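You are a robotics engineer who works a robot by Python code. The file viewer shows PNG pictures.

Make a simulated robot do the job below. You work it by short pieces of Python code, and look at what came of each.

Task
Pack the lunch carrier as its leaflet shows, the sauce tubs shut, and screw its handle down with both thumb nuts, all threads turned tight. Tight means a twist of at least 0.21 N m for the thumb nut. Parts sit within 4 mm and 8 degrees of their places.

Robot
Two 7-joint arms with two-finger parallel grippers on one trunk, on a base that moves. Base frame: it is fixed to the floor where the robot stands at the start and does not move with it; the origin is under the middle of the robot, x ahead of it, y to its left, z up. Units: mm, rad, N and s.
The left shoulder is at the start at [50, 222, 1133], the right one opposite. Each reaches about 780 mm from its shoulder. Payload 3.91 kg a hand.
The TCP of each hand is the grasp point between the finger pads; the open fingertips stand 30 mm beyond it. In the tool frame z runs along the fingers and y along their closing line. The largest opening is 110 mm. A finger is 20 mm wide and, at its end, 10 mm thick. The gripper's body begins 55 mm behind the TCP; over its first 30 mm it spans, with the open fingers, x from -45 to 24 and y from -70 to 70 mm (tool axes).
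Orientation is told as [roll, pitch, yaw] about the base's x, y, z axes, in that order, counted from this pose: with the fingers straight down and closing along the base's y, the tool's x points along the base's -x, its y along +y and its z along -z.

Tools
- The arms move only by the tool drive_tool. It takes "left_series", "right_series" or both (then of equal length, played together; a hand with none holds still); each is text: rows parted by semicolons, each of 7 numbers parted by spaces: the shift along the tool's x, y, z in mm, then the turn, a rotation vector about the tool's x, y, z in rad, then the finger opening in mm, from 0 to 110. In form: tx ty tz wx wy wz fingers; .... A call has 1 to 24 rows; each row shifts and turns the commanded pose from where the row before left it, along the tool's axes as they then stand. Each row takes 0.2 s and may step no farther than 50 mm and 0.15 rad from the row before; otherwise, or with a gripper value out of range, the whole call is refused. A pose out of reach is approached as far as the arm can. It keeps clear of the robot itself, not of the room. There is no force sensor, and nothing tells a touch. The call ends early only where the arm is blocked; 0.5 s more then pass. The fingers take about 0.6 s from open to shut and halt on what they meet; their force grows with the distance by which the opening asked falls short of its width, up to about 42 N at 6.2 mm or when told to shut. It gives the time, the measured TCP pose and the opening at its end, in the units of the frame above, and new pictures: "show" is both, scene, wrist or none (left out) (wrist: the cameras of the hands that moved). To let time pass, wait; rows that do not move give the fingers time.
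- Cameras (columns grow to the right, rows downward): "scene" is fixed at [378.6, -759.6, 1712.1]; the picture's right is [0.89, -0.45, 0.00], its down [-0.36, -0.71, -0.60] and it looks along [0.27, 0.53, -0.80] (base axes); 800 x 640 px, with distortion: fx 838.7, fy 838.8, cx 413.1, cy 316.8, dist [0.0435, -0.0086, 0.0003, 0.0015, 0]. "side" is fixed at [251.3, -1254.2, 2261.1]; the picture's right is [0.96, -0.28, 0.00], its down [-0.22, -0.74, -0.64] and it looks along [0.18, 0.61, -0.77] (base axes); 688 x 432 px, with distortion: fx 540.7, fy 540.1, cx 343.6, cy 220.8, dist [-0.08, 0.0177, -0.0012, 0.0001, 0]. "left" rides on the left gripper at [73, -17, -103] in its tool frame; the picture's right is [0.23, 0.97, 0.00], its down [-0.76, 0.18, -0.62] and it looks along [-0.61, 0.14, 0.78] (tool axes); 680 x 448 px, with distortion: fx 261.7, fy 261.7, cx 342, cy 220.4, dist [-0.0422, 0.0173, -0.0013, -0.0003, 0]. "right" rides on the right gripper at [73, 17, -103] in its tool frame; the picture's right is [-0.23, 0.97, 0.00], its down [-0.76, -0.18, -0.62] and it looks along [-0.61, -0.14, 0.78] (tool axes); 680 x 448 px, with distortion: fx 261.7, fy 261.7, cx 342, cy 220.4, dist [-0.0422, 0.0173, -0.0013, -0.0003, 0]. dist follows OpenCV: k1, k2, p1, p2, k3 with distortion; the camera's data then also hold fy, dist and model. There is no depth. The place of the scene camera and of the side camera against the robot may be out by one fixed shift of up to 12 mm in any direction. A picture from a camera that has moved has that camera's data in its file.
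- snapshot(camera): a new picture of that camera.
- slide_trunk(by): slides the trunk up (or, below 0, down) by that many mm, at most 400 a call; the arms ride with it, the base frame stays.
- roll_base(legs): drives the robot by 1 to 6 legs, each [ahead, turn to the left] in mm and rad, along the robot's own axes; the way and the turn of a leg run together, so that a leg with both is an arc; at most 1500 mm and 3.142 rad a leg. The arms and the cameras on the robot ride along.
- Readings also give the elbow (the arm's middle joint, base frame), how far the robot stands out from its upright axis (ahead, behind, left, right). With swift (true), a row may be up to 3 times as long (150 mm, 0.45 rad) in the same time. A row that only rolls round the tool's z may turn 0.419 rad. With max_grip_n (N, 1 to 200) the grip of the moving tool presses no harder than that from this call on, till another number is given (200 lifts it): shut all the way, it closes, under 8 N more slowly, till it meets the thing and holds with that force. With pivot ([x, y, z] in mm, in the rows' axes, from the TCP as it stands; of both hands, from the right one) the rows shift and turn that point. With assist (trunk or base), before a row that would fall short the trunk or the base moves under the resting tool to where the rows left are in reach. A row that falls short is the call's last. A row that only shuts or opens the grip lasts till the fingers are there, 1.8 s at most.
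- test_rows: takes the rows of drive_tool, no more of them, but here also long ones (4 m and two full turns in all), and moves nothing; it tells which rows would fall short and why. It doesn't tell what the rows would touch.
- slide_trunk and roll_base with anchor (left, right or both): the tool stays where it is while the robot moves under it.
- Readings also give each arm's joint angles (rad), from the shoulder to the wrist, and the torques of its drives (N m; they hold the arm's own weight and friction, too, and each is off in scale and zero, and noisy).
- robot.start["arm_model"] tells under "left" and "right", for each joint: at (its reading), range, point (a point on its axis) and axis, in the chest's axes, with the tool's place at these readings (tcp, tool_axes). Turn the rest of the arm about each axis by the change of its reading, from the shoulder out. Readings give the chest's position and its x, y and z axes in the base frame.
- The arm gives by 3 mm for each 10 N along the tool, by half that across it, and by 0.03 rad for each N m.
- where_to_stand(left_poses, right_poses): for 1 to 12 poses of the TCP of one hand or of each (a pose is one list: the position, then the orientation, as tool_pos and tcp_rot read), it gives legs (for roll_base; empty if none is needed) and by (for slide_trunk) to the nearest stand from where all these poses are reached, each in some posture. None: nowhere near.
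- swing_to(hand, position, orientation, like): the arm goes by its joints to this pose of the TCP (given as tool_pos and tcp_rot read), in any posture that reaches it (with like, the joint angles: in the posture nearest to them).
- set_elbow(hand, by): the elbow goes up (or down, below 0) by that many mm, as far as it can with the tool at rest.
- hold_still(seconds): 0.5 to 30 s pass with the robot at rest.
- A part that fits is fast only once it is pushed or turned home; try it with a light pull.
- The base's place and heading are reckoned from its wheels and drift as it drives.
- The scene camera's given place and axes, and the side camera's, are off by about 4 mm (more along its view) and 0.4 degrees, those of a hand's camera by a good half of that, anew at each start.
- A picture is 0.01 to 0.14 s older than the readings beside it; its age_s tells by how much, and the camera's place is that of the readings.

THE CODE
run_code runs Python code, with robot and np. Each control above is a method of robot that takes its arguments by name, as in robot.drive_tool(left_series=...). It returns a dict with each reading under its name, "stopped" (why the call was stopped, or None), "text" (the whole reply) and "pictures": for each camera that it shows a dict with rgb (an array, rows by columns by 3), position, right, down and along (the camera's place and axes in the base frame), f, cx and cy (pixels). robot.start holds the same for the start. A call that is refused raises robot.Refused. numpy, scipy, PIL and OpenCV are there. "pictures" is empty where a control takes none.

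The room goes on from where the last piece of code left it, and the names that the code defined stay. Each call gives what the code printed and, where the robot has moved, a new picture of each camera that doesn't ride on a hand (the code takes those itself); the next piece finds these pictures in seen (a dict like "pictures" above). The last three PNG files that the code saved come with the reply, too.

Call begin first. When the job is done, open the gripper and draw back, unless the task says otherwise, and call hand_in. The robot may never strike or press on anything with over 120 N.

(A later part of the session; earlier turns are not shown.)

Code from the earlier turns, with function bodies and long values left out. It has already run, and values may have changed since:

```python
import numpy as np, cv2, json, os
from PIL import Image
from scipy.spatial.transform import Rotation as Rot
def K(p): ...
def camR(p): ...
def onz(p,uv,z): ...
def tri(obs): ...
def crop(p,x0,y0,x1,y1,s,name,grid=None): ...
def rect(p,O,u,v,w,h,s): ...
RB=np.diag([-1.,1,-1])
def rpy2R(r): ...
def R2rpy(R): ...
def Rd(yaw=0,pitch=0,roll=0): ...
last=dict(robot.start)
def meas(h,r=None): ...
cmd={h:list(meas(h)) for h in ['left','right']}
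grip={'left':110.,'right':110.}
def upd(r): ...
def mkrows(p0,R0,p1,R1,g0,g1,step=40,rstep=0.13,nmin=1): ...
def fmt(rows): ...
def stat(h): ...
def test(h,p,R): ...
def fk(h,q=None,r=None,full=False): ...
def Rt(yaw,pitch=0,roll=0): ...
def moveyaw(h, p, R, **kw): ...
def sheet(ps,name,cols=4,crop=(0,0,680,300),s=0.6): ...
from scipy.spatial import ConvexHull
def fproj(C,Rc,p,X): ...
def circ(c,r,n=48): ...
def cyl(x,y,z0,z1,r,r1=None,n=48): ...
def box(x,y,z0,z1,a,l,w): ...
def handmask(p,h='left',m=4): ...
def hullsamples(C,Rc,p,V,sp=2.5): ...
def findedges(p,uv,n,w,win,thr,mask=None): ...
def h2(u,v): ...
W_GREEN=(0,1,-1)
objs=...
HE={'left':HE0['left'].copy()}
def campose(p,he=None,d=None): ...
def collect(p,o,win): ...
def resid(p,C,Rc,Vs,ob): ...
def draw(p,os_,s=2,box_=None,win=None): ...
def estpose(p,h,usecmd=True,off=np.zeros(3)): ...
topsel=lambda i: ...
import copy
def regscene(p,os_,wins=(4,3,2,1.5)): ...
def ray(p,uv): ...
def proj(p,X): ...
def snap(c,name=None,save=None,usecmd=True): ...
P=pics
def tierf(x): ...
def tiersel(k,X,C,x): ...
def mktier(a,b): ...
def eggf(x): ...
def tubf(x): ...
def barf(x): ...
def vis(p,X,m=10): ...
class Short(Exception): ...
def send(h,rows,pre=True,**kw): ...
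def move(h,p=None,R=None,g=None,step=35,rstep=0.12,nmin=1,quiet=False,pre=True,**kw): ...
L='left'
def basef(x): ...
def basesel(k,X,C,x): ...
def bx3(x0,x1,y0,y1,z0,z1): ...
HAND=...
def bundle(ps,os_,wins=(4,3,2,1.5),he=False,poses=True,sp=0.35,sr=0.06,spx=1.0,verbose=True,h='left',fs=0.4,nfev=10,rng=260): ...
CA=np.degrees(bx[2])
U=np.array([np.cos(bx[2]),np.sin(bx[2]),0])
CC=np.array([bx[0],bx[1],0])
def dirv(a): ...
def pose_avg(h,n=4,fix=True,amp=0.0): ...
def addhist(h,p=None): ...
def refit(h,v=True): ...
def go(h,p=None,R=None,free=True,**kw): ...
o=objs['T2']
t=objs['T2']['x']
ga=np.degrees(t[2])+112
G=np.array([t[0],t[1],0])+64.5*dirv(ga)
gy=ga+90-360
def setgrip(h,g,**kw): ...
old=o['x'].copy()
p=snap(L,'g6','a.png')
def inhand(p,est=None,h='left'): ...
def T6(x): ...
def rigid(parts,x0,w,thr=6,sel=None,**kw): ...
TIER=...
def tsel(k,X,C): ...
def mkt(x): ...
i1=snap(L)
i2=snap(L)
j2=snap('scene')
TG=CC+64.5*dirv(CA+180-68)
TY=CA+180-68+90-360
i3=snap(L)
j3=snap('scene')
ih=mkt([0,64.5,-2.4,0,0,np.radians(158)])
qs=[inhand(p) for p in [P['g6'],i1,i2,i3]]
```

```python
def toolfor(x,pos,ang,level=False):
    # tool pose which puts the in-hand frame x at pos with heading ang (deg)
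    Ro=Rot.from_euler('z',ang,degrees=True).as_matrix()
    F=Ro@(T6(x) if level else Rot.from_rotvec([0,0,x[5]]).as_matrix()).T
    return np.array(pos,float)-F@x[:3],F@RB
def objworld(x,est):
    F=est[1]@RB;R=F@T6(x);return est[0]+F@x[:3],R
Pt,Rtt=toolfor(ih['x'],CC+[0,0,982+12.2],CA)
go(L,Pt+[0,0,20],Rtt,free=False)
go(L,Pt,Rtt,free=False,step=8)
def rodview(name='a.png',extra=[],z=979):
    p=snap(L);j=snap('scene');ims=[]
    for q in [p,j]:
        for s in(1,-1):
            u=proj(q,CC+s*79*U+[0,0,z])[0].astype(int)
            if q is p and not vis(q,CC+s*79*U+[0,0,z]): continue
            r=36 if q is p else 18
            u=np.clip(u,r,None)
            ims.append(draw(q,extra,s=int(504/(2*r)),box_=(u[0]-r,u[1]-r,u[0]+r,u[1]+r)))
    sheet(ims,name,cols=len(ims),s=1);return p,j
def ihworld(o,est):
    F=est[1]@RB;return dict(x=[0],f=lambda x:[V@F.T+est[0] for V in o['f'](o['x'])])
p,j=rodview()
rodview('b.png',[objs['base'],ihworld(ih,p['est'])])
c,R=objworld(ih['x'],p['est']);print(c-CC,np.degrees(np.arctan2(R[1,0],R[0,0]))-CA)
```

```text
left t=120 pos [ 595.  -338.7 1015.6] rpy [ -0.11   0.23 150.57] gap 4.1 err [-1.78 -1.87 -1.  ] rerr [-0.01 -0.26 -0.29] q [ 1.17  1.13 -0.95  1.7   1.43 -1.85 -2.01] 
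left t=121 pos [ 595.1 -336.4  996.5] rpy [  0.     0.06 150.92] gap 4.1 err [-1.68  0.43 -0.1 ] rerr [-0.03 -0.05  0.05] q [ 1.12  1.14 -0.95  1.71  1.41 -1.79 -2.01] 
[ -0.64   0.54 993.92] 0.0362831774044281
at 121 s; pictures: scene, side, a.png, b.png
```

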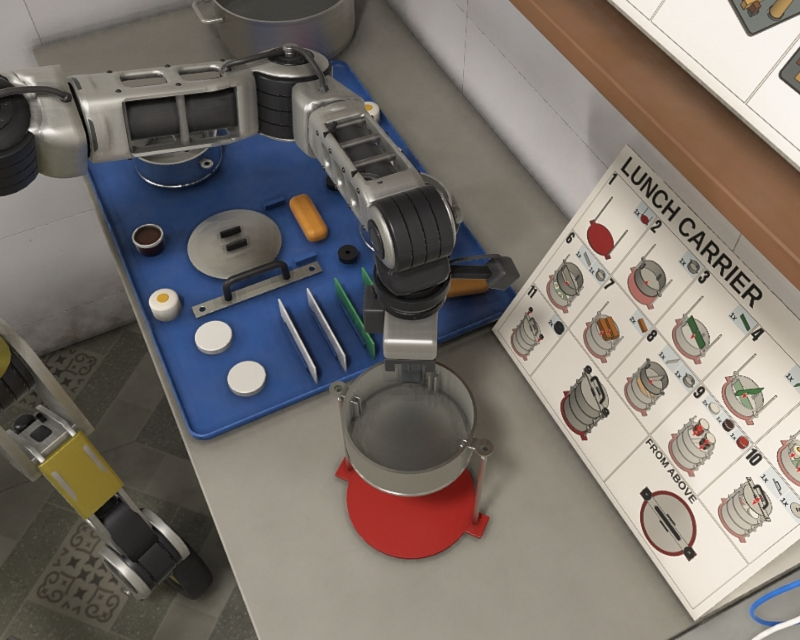

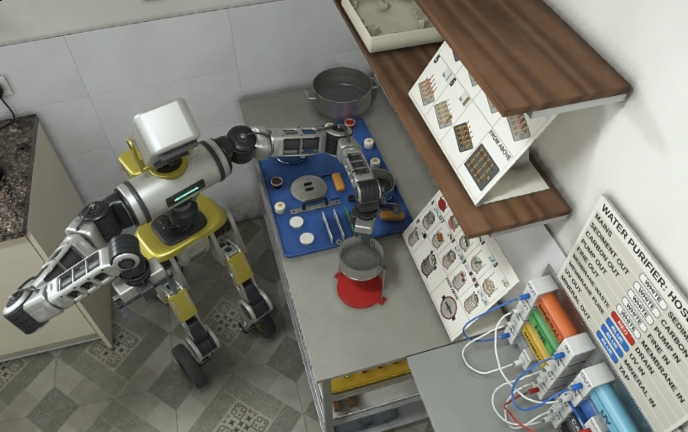

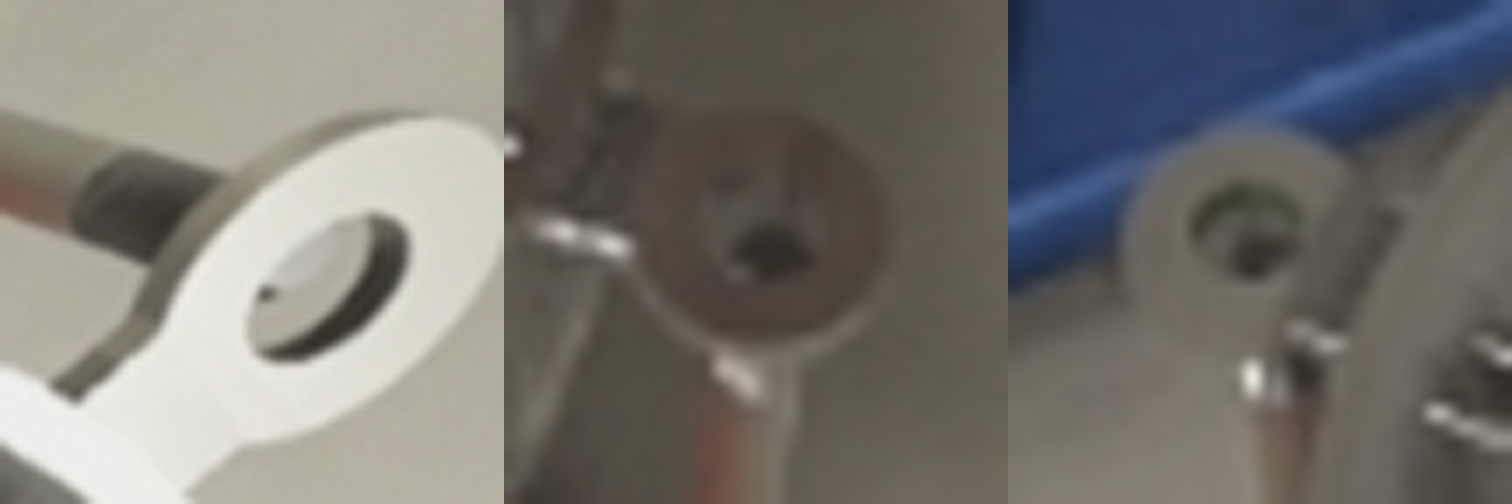

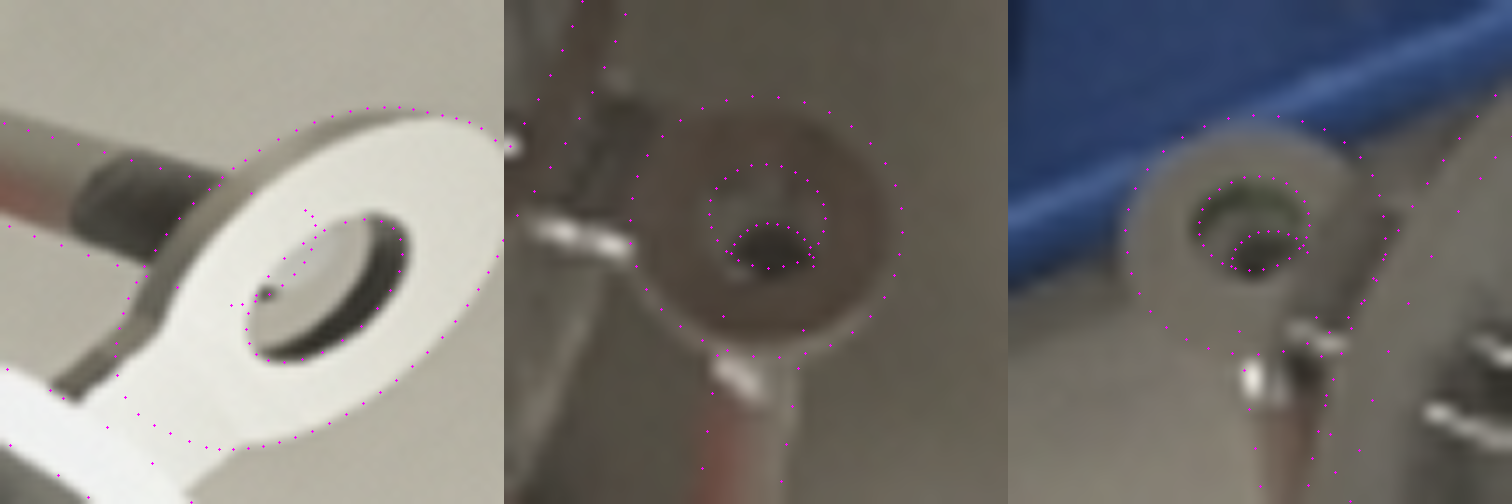

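```python
Pt=Pt+[0.9,-0.4,0]
go(L,Pt+[0,0,-1],Rtt,free=False)
go(L,Pt+[0,0,-12],Rtt,free=False,step=3)
p,j=rodview()
chk=mkt(ih['x']);bundle([inhand(p)],[chk],wins=(2,1.5,1),poses=False);print(chk['x'][:3]-ih['x'][:3],np.degrees(chk['x'][3:]-ih['x'][3:]))
```

```text
left t=121 pos [ 595.6 -338.   995.5] rpy [  0.     0.11 150.92] gap 4.1 err [-2.08 -0.77 -0.1 ] rerr [-0.06 -0.1   0.05] q [ 1.12  1.14 -0.96  1.7   1.41 -1.79 -2.01] 
left t=122 pos [ 596.9 -337.   983.7] rpy [  0.     0.06 150.92] gap 4.1 err [-0.78  0.23 -0.9 ] rerr [-0.03 -0.05  0.05] q [ 1.1   1.14 -0.96  1.7   1.4  -1.76 -2.02] 
n 260 median |r| 0.283 inl 0.91
[ 0.06  0.06 -0.38] [ 0.25  0.05 -0.04]
at 122 s; pictures: scene, side, a.png
```

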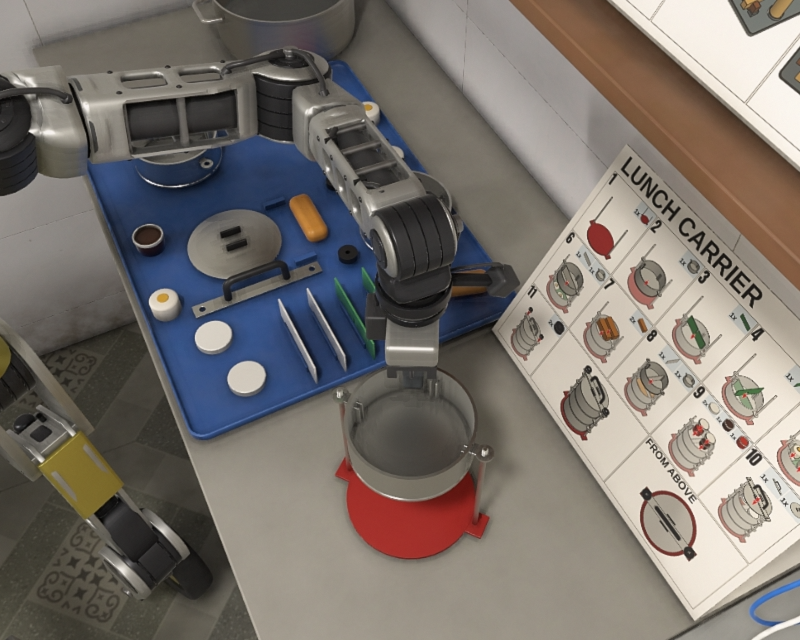

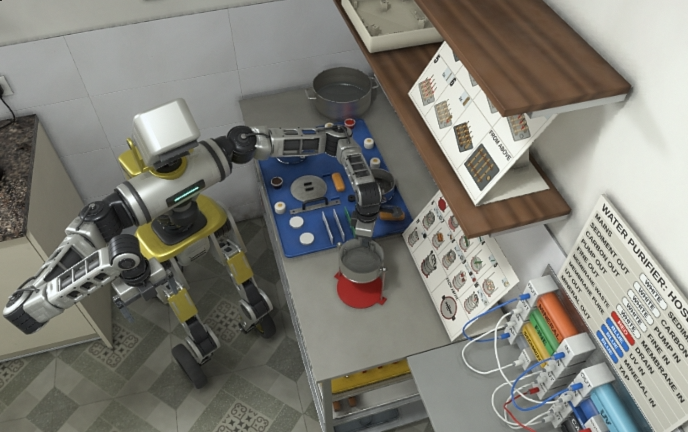

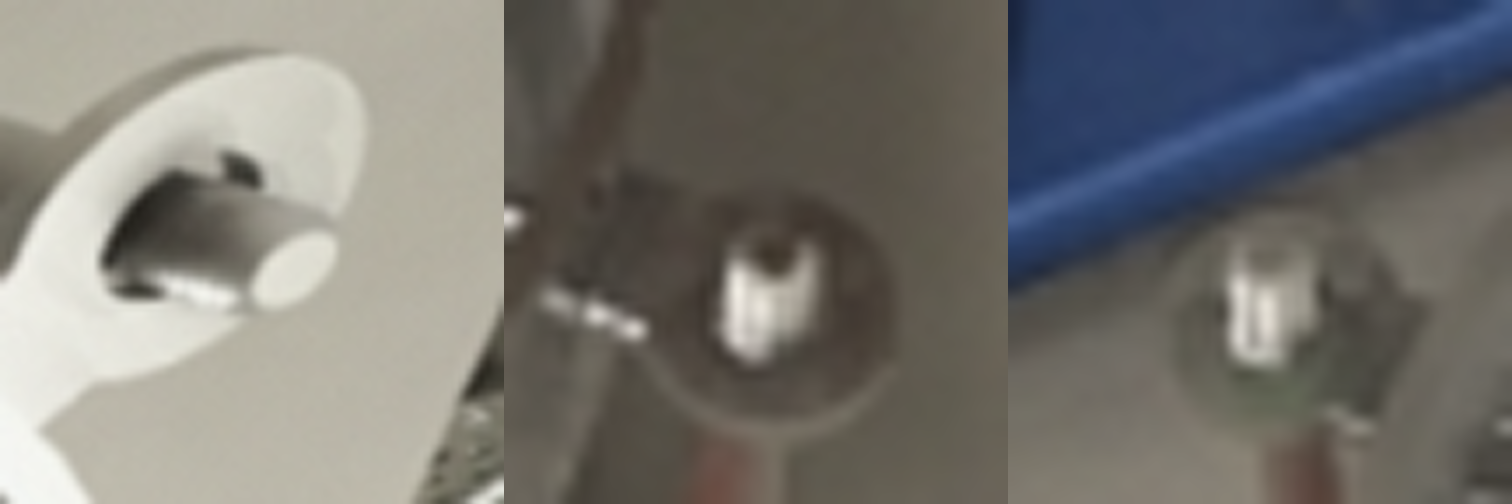

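```python
def handparts(g):
    d=dict(HAND);e=g/2
    d['wrist']=cyl(0,0,-235,-140,48,n=16)
    for s in(1,-1):
        d['f%d'%s]=np.vstack([bx3(-10,10,s*e,s*(e+10),-40,30),bx3(-10,10,s*e,s*(e+16),-40,12)])
        d['s%d'%s]=bx3(-16,16,s*e,s*(e+18),-66,-40)
    return {k:ConvexHull(V).equations for k,V in d.items()}
def clear(Pp,R,g,pts=None,rad=3):
    if pts is None: pts=np.vstack([CC+s*79*U+np.arange(806,977,2.)[:,None]*[0,0,1] for s in(1,-1)])
    X=(pts-Pp)@R;out={}
    for k,E in handparts(g).items(): out[k]=(X@E[:,:3].T+E[:,3]).max(1).min()-rad
    k=min(out,key=out.get);return k,round(out[k],1)
print([clear([Pt[0],Pt[1],z],Rtt,26) for z in (950,900,860)])
go(L,[Pt[0],Pt[1],930],Rtt,free=False,step=10)
p=snap(L);chk=mkt(ih['x']);bundle([inhand(p)],[chk],wins=(2,1.5,1),poses=False);print(chk['x'][:3]-ih['x'][:3],np.degrees(chk['x'][3:]-ih['x'][3:]))
assert np.abs(chk['x'][:3]-ih['x'][:3]).max()<1.5
go(L,[Pt[0],Pt[1],870],Rtt,free=False,step=10)
go(L,[Pt[0],Pt[1],861],Rtt,free=False,step=3)
p=snap(L,save='a.png');chk=mkt(ih['x']);bundle([inhand(p)],[chk],wins=(2,1.5,1),poses=False);print(chk['x'][:3]-ih['x'][:3],np.degrees(chk['x'][3:]-ih['x'][3:]))
```

```text
[('box', np.float64(26.5)), ('box', np.float64(26.5)), ('box', np.float64(26.5))]
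left t=124 pos [ 597.6 -337.4  929.8] rpy [  0.     0.11 150.92] gap 4.1 err [-0.08 -0.17 -0.2 ] rerr [-0.06 -0.1   0.05] q [ 0.99  1.13 -1.    1.69  1.34 -1.63 -2.03] 
n 261 median |r| 0.292 inl 0.9
[ 0.08  0.11 -0.49] [0.32 0.06 0.01]
left t=126 pos [ 595.5 -336.5  868.4] rpy [  0.     0.06 150.92] gap 4.1 err [-2.18  0.73 -1.6 ] rerr [-0.03 -0.05  0.05] q [ 0.9   1.1  -1.06  1.62  1.28 -1.48 -2.04] 
left t=127 pos [ 596.7 -336.5  861.4] rpy [  0.11   0.06 150.92] gap 4.1 err [-0.98  0.73  0.4 ] rerr [-0.13  0.01  0.05] q [ 0.89  1.1  -1.07  1.61  1.27 -1.46 -2.05] 
n 258 median |r| 0.293 inl 0.92
[ 0.06  0.08 -0.46] [ 0.31  0.06 -0.05]
at 127 s; pictures: scene, side, a.png
```

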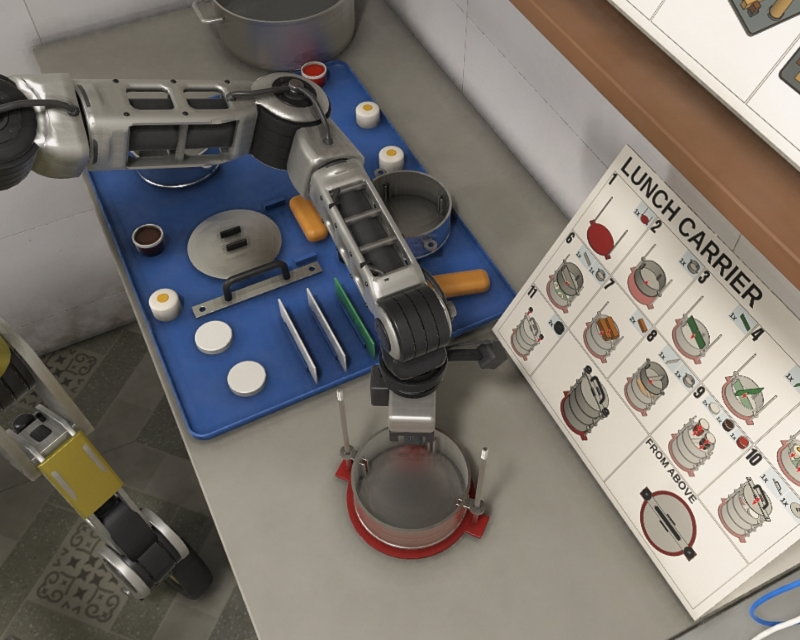

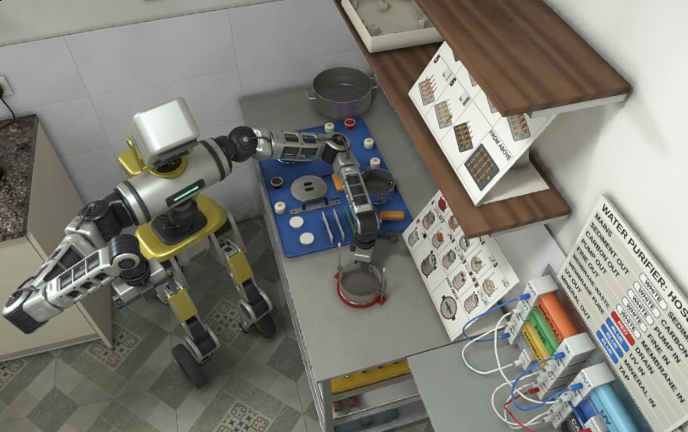

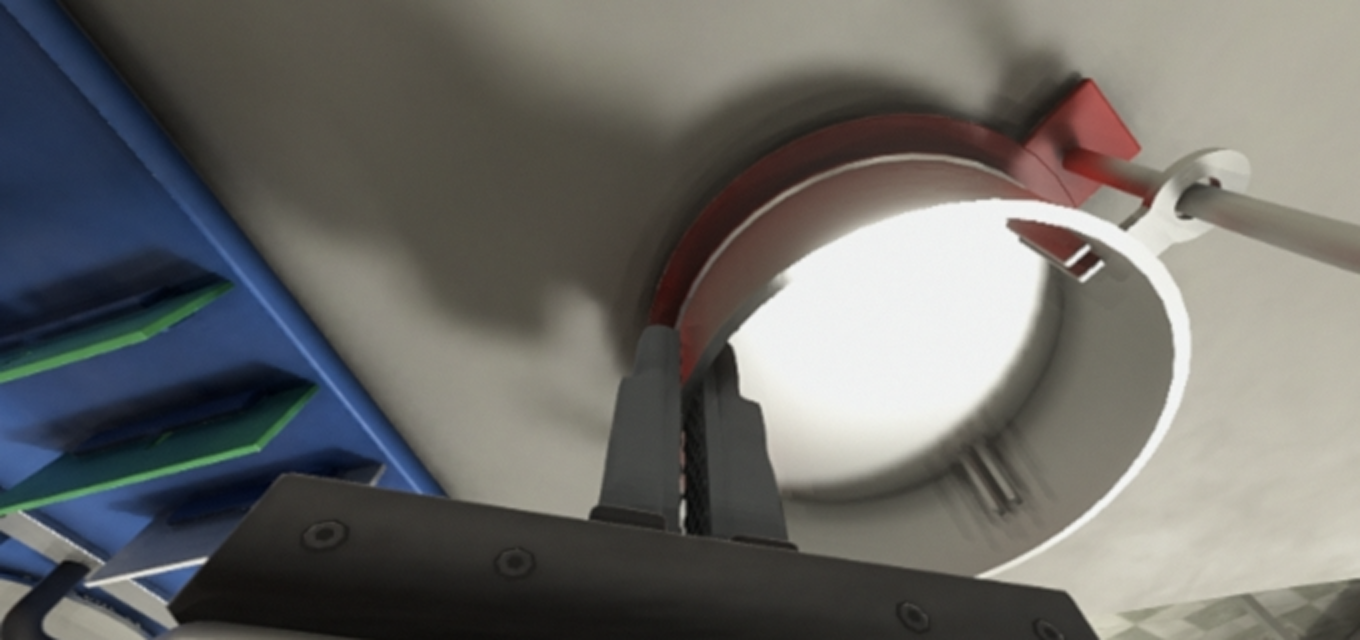

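```python
go(L,[Pt[0],Pt[1],859],Rtt,free=False,step=2)
setgrip(L,22)
p=snap(L);chk=mkt(ih['x']);bundle([inhand(p)],[chk],wins=(4,2,1.5,1),poses=False);print(chk['x'][:3]-ih['x'][:3],np.degrees(chk['x'][3:]-ih['x'][3:]))
go(L,[Pt[0],Pt[1],900],Rtt,step=15)
def path_clear(p,R,g=None,h='left',**kw):
    g=grip[h] if g is None else g;p0,R0=cmd[h];rv=Rot.from_matrix(R0.T@R).as_rotvec()
    return min([clear(p0+(np.array(p)-p0)*t,R0@Rot.from_rotvec(rv*t).as_matrix(),g,**kw) for t in np.linspace(0,1,15)],key=lambda a:a[1])
def sgo(p,R=None,minc=4,**kw):
    R=cmd[L][1] if R is None else R
    c=path_clear(p,R,max(kw.get('g') or 0,grip[L]))
    assert c[1]>=minc,c
    go(L,p,R,**kw)
vs=[]
sgo(CC+[0,0,925],Rd(CA-90),g=60) if False else None
sgo([Pt[0],Pt[1],930],Rtt)
for yaw in [CA-135,CA-90,CA-45,CA+45,CA+90]:
    sgo(CC+[0,0,945 if abs((yaw-CA)%180-90)>1 else 945],Rd(yaw),g=26 if yaw==CA-135 else 26,minc=4) if False else None
print([(y,clear(CC+[0,0,z],Rd(CA+y),60)) for y in(-135,-90,-45,0) for z in(900,930)])
```

```text
left t=127 pos [ 596.7 -336.5  861.3] rpy [  0.11   0.06 150.92] gap 4.1 err [-0.98  0.73  2.3 ] rerr [-0.13  0.01  0.05] q [ 0.89  1.09 -1.06  1.61  1.27 -1.46 -2.05] 
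gap 21.6 
n 187 median |r| 0.188 inl 0.8
[0.35 0.39 1.43] [-1.14 -1.02  0.09]
left t=129 pos [ 597.1 -336.9  899.5] rpy [  0.11   0.06 150.92] gap 21.6 err [-0.58  0.33 -0.5 ] rerr [-0.13  0.01  0.05] q [ 0.94  1.12 -1.03  1.66  1.31 -1.55 -2.04] 
left t=129 pos [ 596.6 -337.9  930. ] rpy [  0.11   0.06 151.03] gap 21.6 err [-1.08 -0.67  0.  ] rerr [-0.13  0.01  0.17] q [ 0.99  1.13 -1.    1.68  1.34 -1.62 -2.03] 
[(-135, ('body', np.float64(28.9))), (-135, ('body', np.float64(28.9))), (-90, ('body', np.float64(21.0))), (-90, ('body', np.float64(21.0))), (-45, ('cam', np.float64(28.4))), (-45, ('body', np.float64(28.9))), (0, ('cam', np.float64(17.7))), (0, ('box', np.float64(31.0)))]
at 129 s; pictures: scene, side
```

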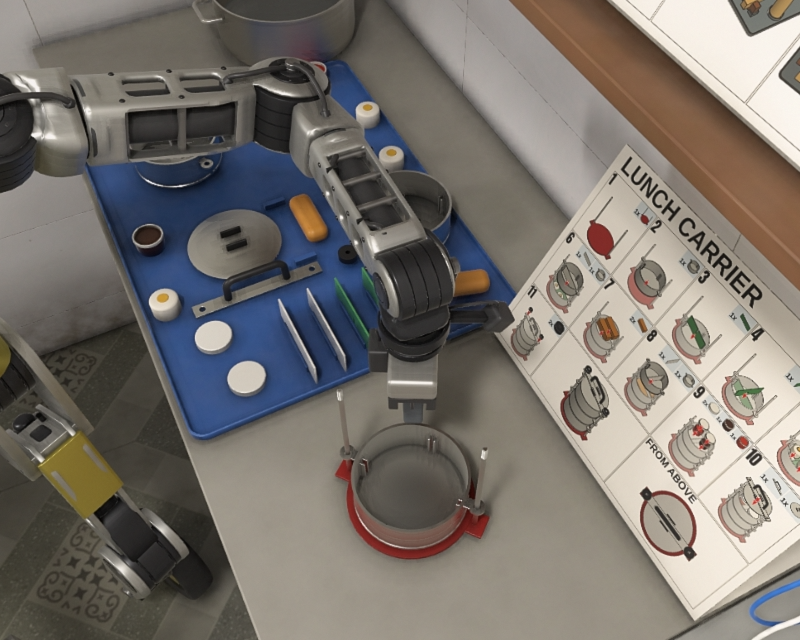

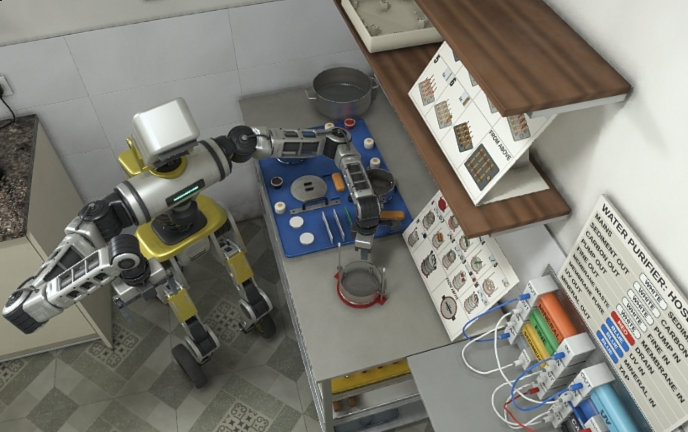

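```python
vs=[]
sgo(CC+[0,0,930],Rd(CA-160),g=22)
for yaw,z in [(CA-135,905),(CA-90,895),(CA-45,905),(CA+45,905),(CA+90,895)]:
    if yaw==CA+45: sgo(CC+[0,0,925],Rd(CA-30),quiet=True);sgo(CC+[0,0,925],Rd(CA+30),quiet=True)
    sgo(CC+[0,0,z],Rd(yaw),g=60,quiet=True);vs.append(snap(L))
sgo(CC+[0,0,930],quiet=True)
t1=mkt([CC[0],CC[1],858,0,0,np.radians(CA)]);t1['fix']=[3,4]
bundle(vs,[t1],wins=(3,2,1.5,1));print(t1['x'][:3]-CC,np.degrees(t1['x'][3:])-[0,0,CA])
print(np.array([np.r_[p['d'][:3],np.degrees(p['d'][3:])] for p in vs]))
def ortho(p,c,z,ang,w,h,s):
    u=dirv(ang);v=dirv(ang-90);O=np.array([c[0],c[1],z])-u*w/2-v*h/2
    return rect(p,O+(u+v)*0.5/s,u,v,w,h,s)
sheet([ortho(p,t1['x'],840,np.degrees(t1['x'][5]),150,150,4) for p in vs],'a.png',cols=3,s=1)
sheet([vs[1],vs[4]],'b.png',cols=1,s=2)
```

```text
left t=130 pos [ 565.7 -392.7  928.3] rpy [ -0.34  -0.11 148.05] gap 21.6 err [ 0.48 -0.69 -1.7 ] rerr [ 0.35 -0.08 -0.02] q [ 1.06  0.93 -1.03  1.57  1.27 -1.69 -2.  ] 
n 1607 median |r| 0.215 inl 0.88
[  0.52  -0.28 858.21] [0.   0.   0.42]
[[ 0.72 -0.53  0.32 -0.01  0.    0.01]
 [ 0.19  0.62 -0.13  0.   -0.   -0.01]
 [ 0.16  0.15 -0.28 -0.01 -0.02 -0.03]
 [-0.68 -0.32 -0.29 -0.01  0.01  0.01]
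 [-0.39  0.07  0.37  0.01 -0.    0.02]]
at 141 s; pictures: scene, side, a.png, b.png
```

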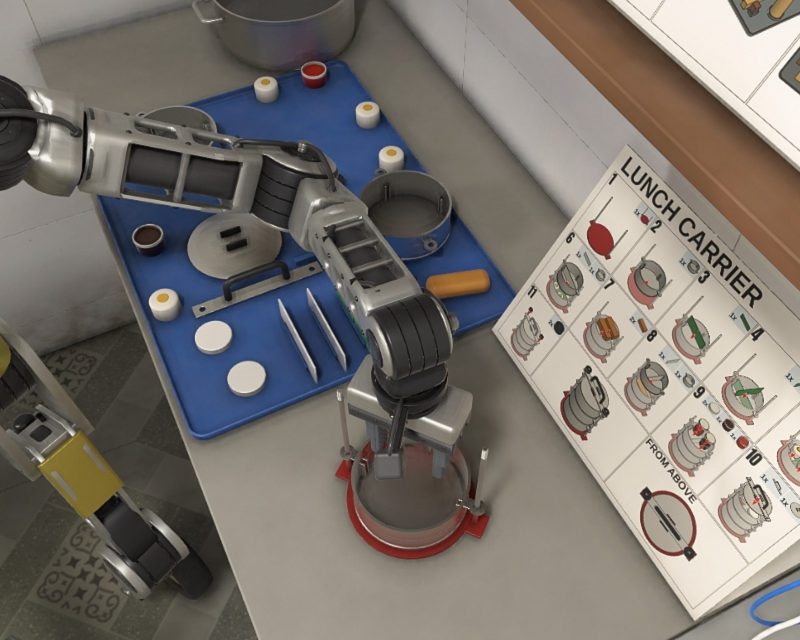

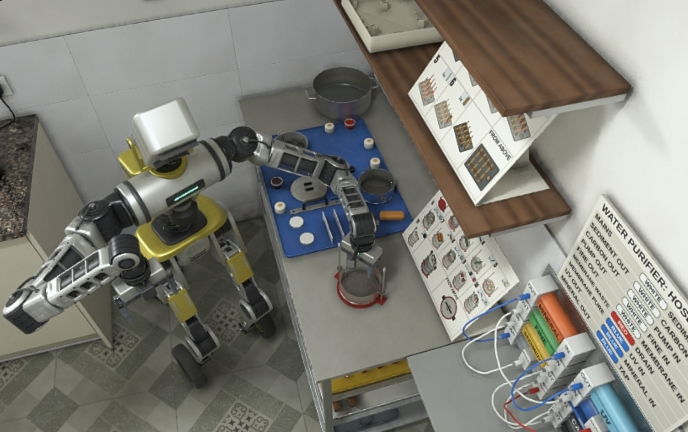

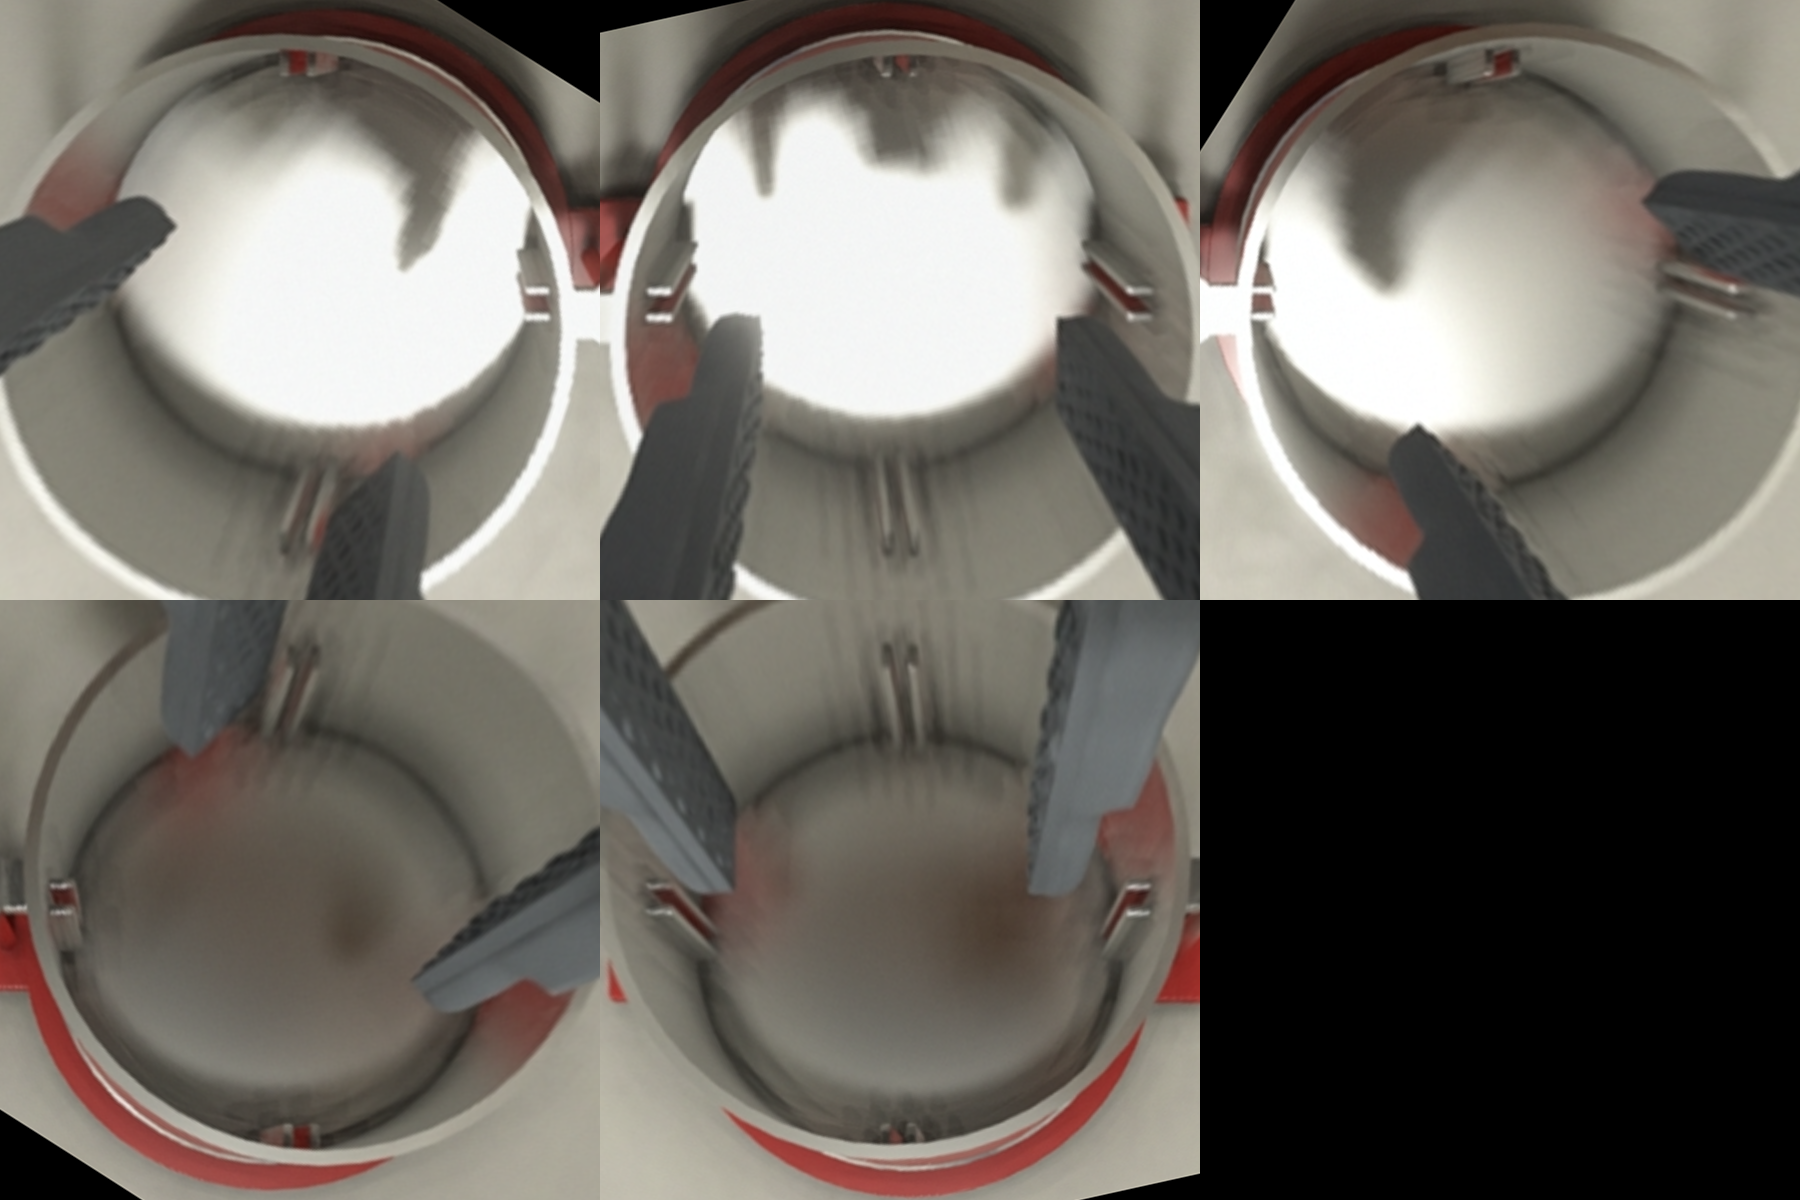

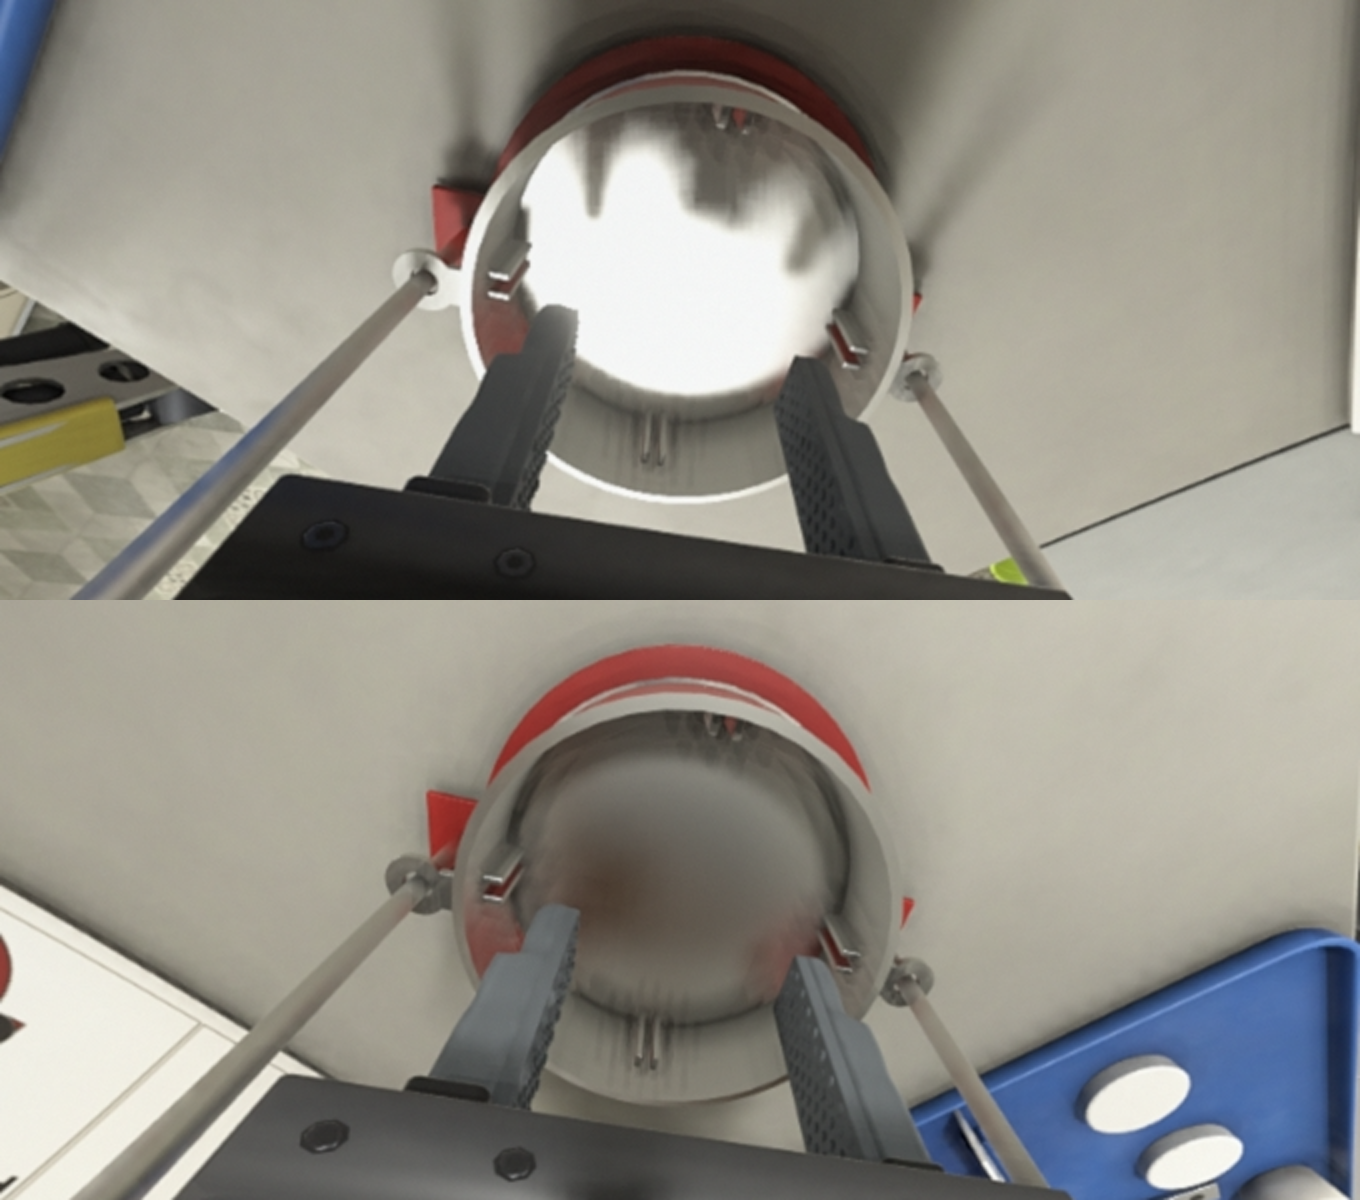

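```python
T1c=t1['x'].copy()
for pitch in (0,6,10,14):
    for sh in (-10,-5,0,5,10):
        print(pitch,sh,clear(CC+sh*U+[0,0,845+30-16],Rd(CA,pitch),16),end=' | ')
    print()
d=objs['g1']['x'];dy=np.degrees(d[4])-180
sgo(CC+[0,0,1020],Rd(CA+60))
sgo([640,-200,1020],Rd(dy),g=16)
PG=np.array([d[0],d[1],840.4+30-17])+2*dirv(dy)
go(L,PG+[0,0,30],Rd(dy,10))
p=snap(L);o=copy.copy(objs['g1']);o['fix']=[2,3,5,6];bundle([p],[o],wins=(3,1.5),poses=False);print(o['x']-d)
Image.fromarray(draw(p,[o],s=3,box_=(200,0,500,300))).save('a.png')
```

```text
0 -10 ('cam', np.float64(1.1)) | 0 -5 ('cam', np.float64(2.2)) | 0 0 ('cam', np.float64(3.3)) | 0 5 ('cam', np.float64(4.4)) | 0 10 ('cam', np.float64(5.5)) | 
6 -10 ('cam', np.float64(3.4)) | 6 -5 ('cam', np.float64(4.4)) | 6 0 ('cam', np.float64(5.4)) | 6 5 ('cam', np.float64(6.6)) | 6 10 ('cam', np.float64(7.9)) | 
10 -10 ('cam', np.float64(4.8)) | 10 -5 ('cam', np.float64(5.8)) | 10 0 ('cam', np.float64(7.2)) | 10 5 ('box', np.float64(8.4)) | 10 10 ('box', np.float64(3.8)) | 
14 -10 ('cam', np.float64(6.5)) | 14 -5 ('wrist', np.float64(3.2)) | 14 0 ('wrist', np.float64(4.4)) | 14 5 ('box', np.float64(2.8)) | 14 10 ('box', np.float64(-1.1)) | 
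left t=143 pos [ 564.3 -391.1 1020. ] rpy [-0.17 -0.17  7.68] gap 59.9 err [-0.92  0.91  0.  ] rerr [-0.15 -0.19 -0.39] q [ 1.27  0.94 -1.02  1.6   1.39 -1.87  1.86] 
left t=146 pos [ 638.9 -200.6 1019. ] rpy [ -0.06   0.23 -90.53] gap 15.8 err [-1.1 -0.6 -1. ] rerr [ 0.23  0.06 -0.1 ] q [ 1.05  1.65 -0.96  1.89  1.64 -1.65 -0.17] 
left t=148 pos [ 649.1 -143.1  882.3] rpy [  0.23   9.85 -90.41] gap 15.8 err [-0.87  1.56 -1.1 ] rerr [-0.15 -0.22 -0.03] q [ 0.81  1.65 -1.2   1.84  1.47 -1.34 -0.2 ] 
n 48 median |r| 0.057 inl 1.0
[ 0.75  0.26  0.    0.   -0.    0.    0.  ]
at 148 s; pictures: scene, side, a.png
```

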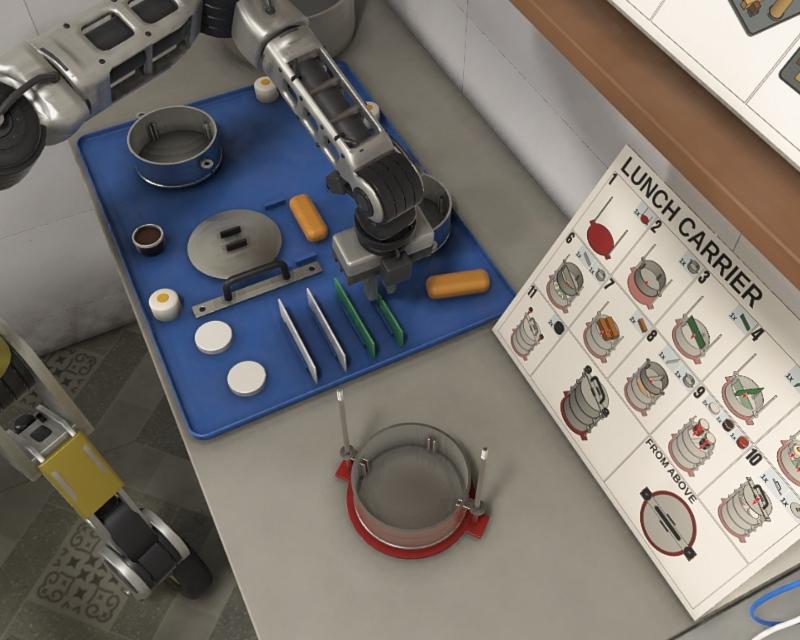

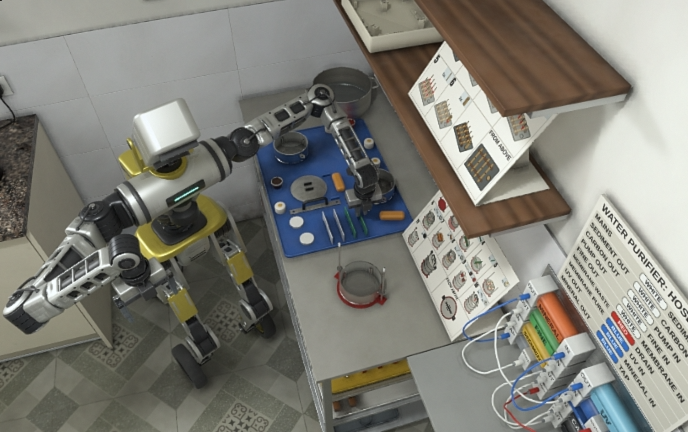

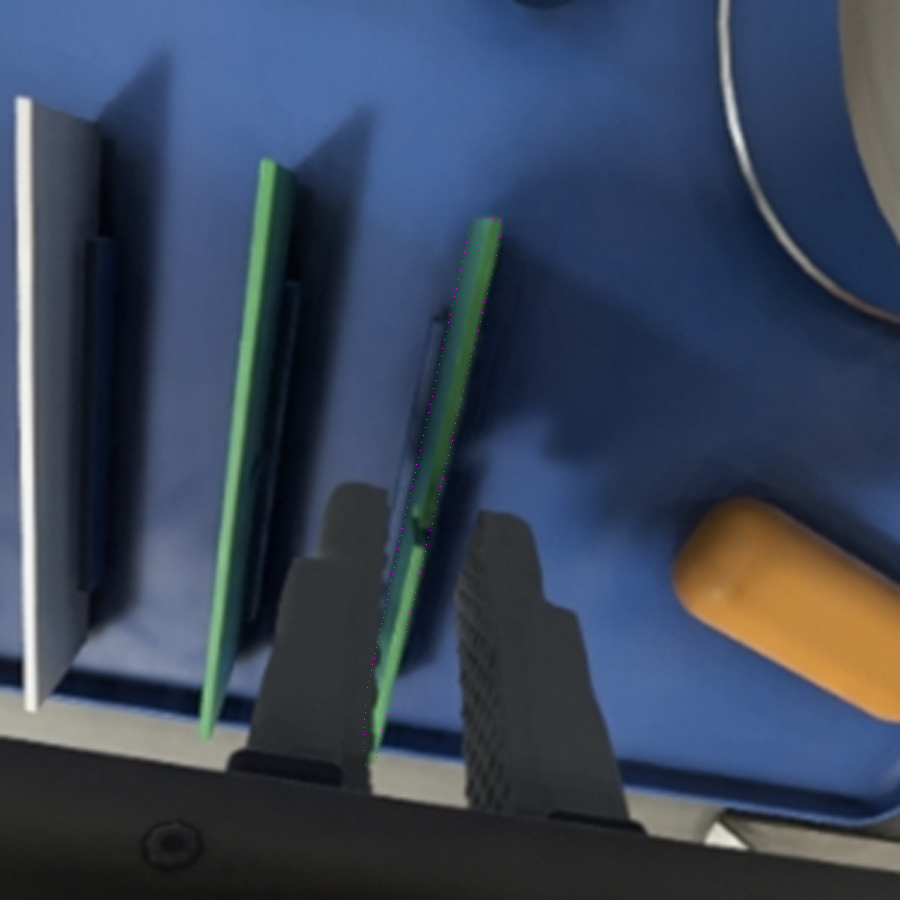

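```python
PG=PG+[0.6,0,0]
go(L,PG,Rd(dy,10),step=12)
setgrip(L,0)
p0=snap(L)
go(L,PG+[0,0,45],free=False,step=10)
p1=snap(L)
go(L,[640,-200,1030],Rd(dy+20,10),free=False);p2=snap(L);j2=snap('scene')
DIV=[bx3(-60.3,60.3,-1.5,1.5,-36,0)]
def mkd(x,w=W_GREEN): return rigid(DIV,x,w,6)
F=Rd(0,10)@RB
x0=np.r_[F.T@np.array([-2,0,-13.]),0,np.radians(-10),0]
ih=mkd(x0);ih['prior']=lambda v:np.r_[(v[:3]-x0[:3])/[1,1,1],np.degrees(v[3:]-x0[3:])/[.3,.5,.3]]
for q in (p1,p2): q['mask']=handmask(q,L,2)
bundle([inhand(p1),inhand(p2)],[ih],wins=(3,2,1.5),poses=False);print(ih['x'][:3],x0[:3],np.degrees(ih['x'][3:]))
sheet([draw(inhand(q),[ih],s=5,box_=(280,20,420,220)) for q in(p0,p1,p2)],'a.png',cols=3,s=1)
u=proj(j2,p2['est'][0])[0].astype(int)
Image.fromarray(draw(inhand(j2,p2['est']),[ih],s=5,box_=(u[0]-80,u[1]-60,u[0]+80,u[1]+100))).save('b.png')
```

```text
left t=149 pos [ 650.  -144.1  853.3] rpy [  0.11   9.85 -90.53] gap 15.8 err [-0.57  0.56 -0.1 ] rerr [-0.15 -0.11 -0.12] q [ 0.76  1.61 -1.24  1.8   1.44 -1.27 -0.2 ] 
gap 1.8 
left t=151 pos [ 649.9 -143.5  898.6] rpy [  0.11   9.85 -90.41] gap 1.8 err [-0.67  1.16  0.2 ] rerr [-0.14 -0.11 -0.  ] q [ 0.81  1.67 -1.17  1.86  1.5  -1.38 -0.21] 
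left t=152 pos [ 639.9 -199.5 1030.5] rpy [  0.11   9.74 -70.59] gap 1.8 err [-0.1  0.5  0.5] rerr [-0.21 -0.19 -0.18] q [ 1.03  1.51 -0.86  1.79  1.61 -1.91  0.19] 
n 121 median |r| 0.137 inl 0.92
[  1.41   0.03 -13.5 ] [  0.29   0.   -13.15] [  0.59 -10.17  -0.03]
at 152 s; pictures: scene, side, b.png
```

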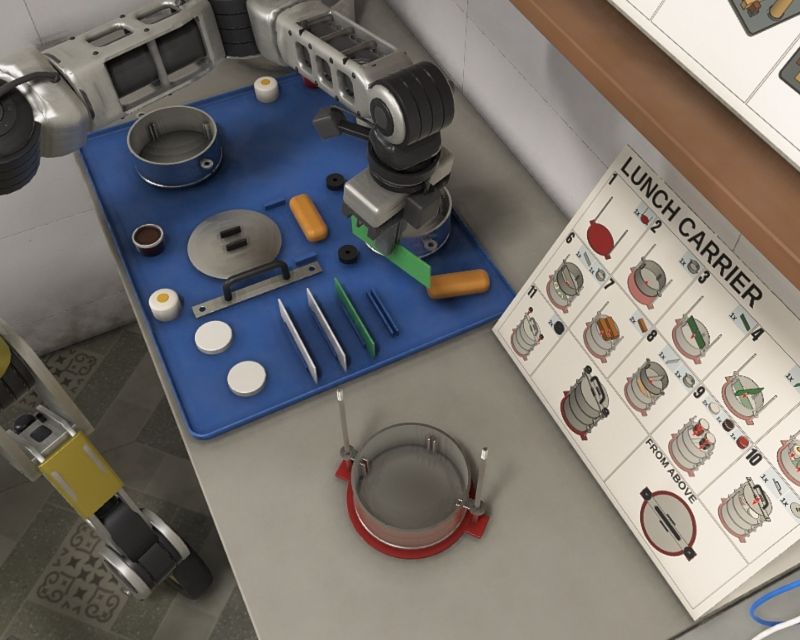

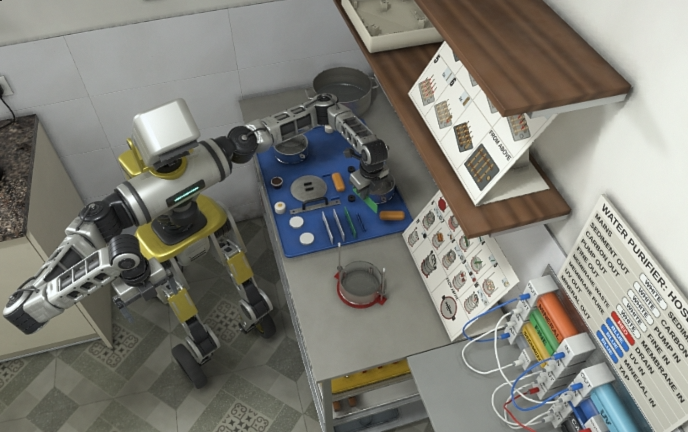

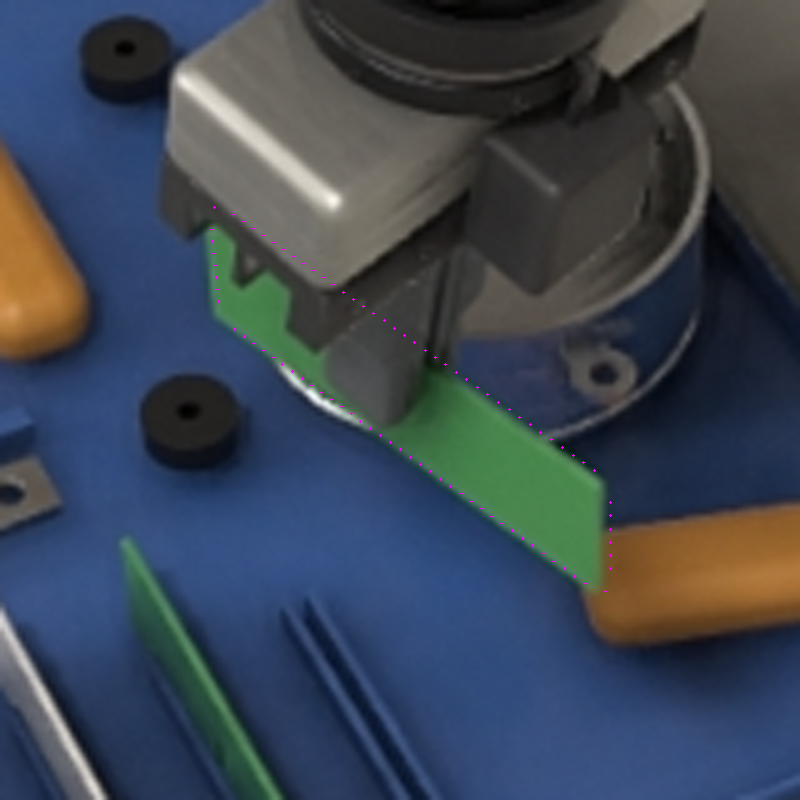

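```python
sheet([draw(inhand(q),[ih],s=4,box_=(280,20,420,220)) for q in(p0,p1,p2)],'c.png',cols=3,s=1)
def locate(p,o,wins=(3,2,1.5,1),extra=[]):
    # refine the camera pose of picture p against known objects; returns the true tool pose
    oo=[dict(a,fix=list(range(len(a['x'])))) for a in [o]+extra]
    for a in oo: a.pop('prior',None)
    p['sp']=1.0;p['sr']=0.07
    bundle([p],oo,wins=wins,verbose=False)
    d=p['d'];return p['est'][0]+d[:3],Rot.from_rotvec(d[3:]).as_matrix()@p['est'][1]
def addmask(p,o,m=3):
    q=inhand(p);M=np.zeros(p['mask'].shape,np.uint8)
    for V in o['f'](o['x']): cv2.fillConvexPoly(M,cv2.convexHull(proj(q,V).astype(np.int32)),1)
    p['mask']=p['mask']|(cv2.dilate(M,np.ones((2*m+1,2*m+1),np.uint8))>0)
def ribs(x):
    out=[];R=T6(x)
    for k in range(4):
        Rk=Rot.from_euler('z',90*k,degrees=True).as_matrix()
        for s in(1,-1): out.append(bx3(56.7,63,s*2.35,s*4.35,-16.2,-16.2)[::2]@Rk.T@R.T+x[:3])
    return out
def servo(ih,tgt,ang,ref,Pc,Rc,level=True,v=True):
    p=snap(L);addmask(p,ih);est=locate(p,ref)
    c,R=objworld(ih['x'],est);a=np.degrees(np.arctan2(R[1,0],R[0,0]));da=(a-ang+90)%180-90
    e=c-tgt
    if v: print('err world',e,'along/across',e@dirv(ang),e@dirv(ang+90),'dang %.2f'%da,'tilt',np.degrees(R[:2,2]),'hand-cmd',est[0]-cmd[L][0])
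    return p,est,e,da
ih['x'][3]=np.radians(0.2)
A1=np.degrees(T1c[5])
tg=np.array([T1c[0],T1c[1],842+36+4])
Pt,Rtt=toolfor(ih['x'],tg,A1,True)
sgo([Pt[0],Pt[1],1045],Rtt,free=False)
sgo(Pt+[0,0,25],Rtt,free=False)
sgo(Pt,Rtt,free=False,step=10)
t1['x']=T1c.copy()
p,est,e,da=servo(ih,tg,A1,t1,Pt,Rtt)
RI=dict(x=T1c,f=ribs)
Image.fromarray(draw(p,[t1,RI,ihworld(ih,est)],s=5,box_=(200,0,500,260))).save('a.png')
```

```text
left t=154 pos [ 565.1 -391.2 1045.4] rpy [ -0.29  10.37 -51.62] gap 1.8 err [-1.28  1.85  0.4 ] rerr [ 0.1   0.19 -0.11] q [ 1.52  0.89 -1.29  1.39  1.63 -1.93  0.77] 
left t=155 pos [ 565.1 -393.1  920.1] rpy [ -0.11   9.97 -51.97] gap 1.8 err [-1.28 -0.05 -0.44] rerr [-0.11 -0.19 -0.49] q [ 1.33  0.9  -1.42  1.39  1.55 -1.63  0.72] 
left t=156 pos [ 564.  -393.1  895.7] rpy [ -0.11   9.97 -51.85] gap 1.8 err [-2.38 -0.05  0.16] rerr [-0.11 -0.19 -0.37] q [ 1.28  0.89 -1.43  1.36  1.53 -1.58  0.71] 
err world [-1.39  0.9   0.17] along/across -1.5708527053604113 -0.5256453735934568 dang -0.25 tilt [-0.12  0.07] hand-cmd [-1.42  0.92  0.17]
at 156 s; pictures: scene, side, c.png, a.png
```

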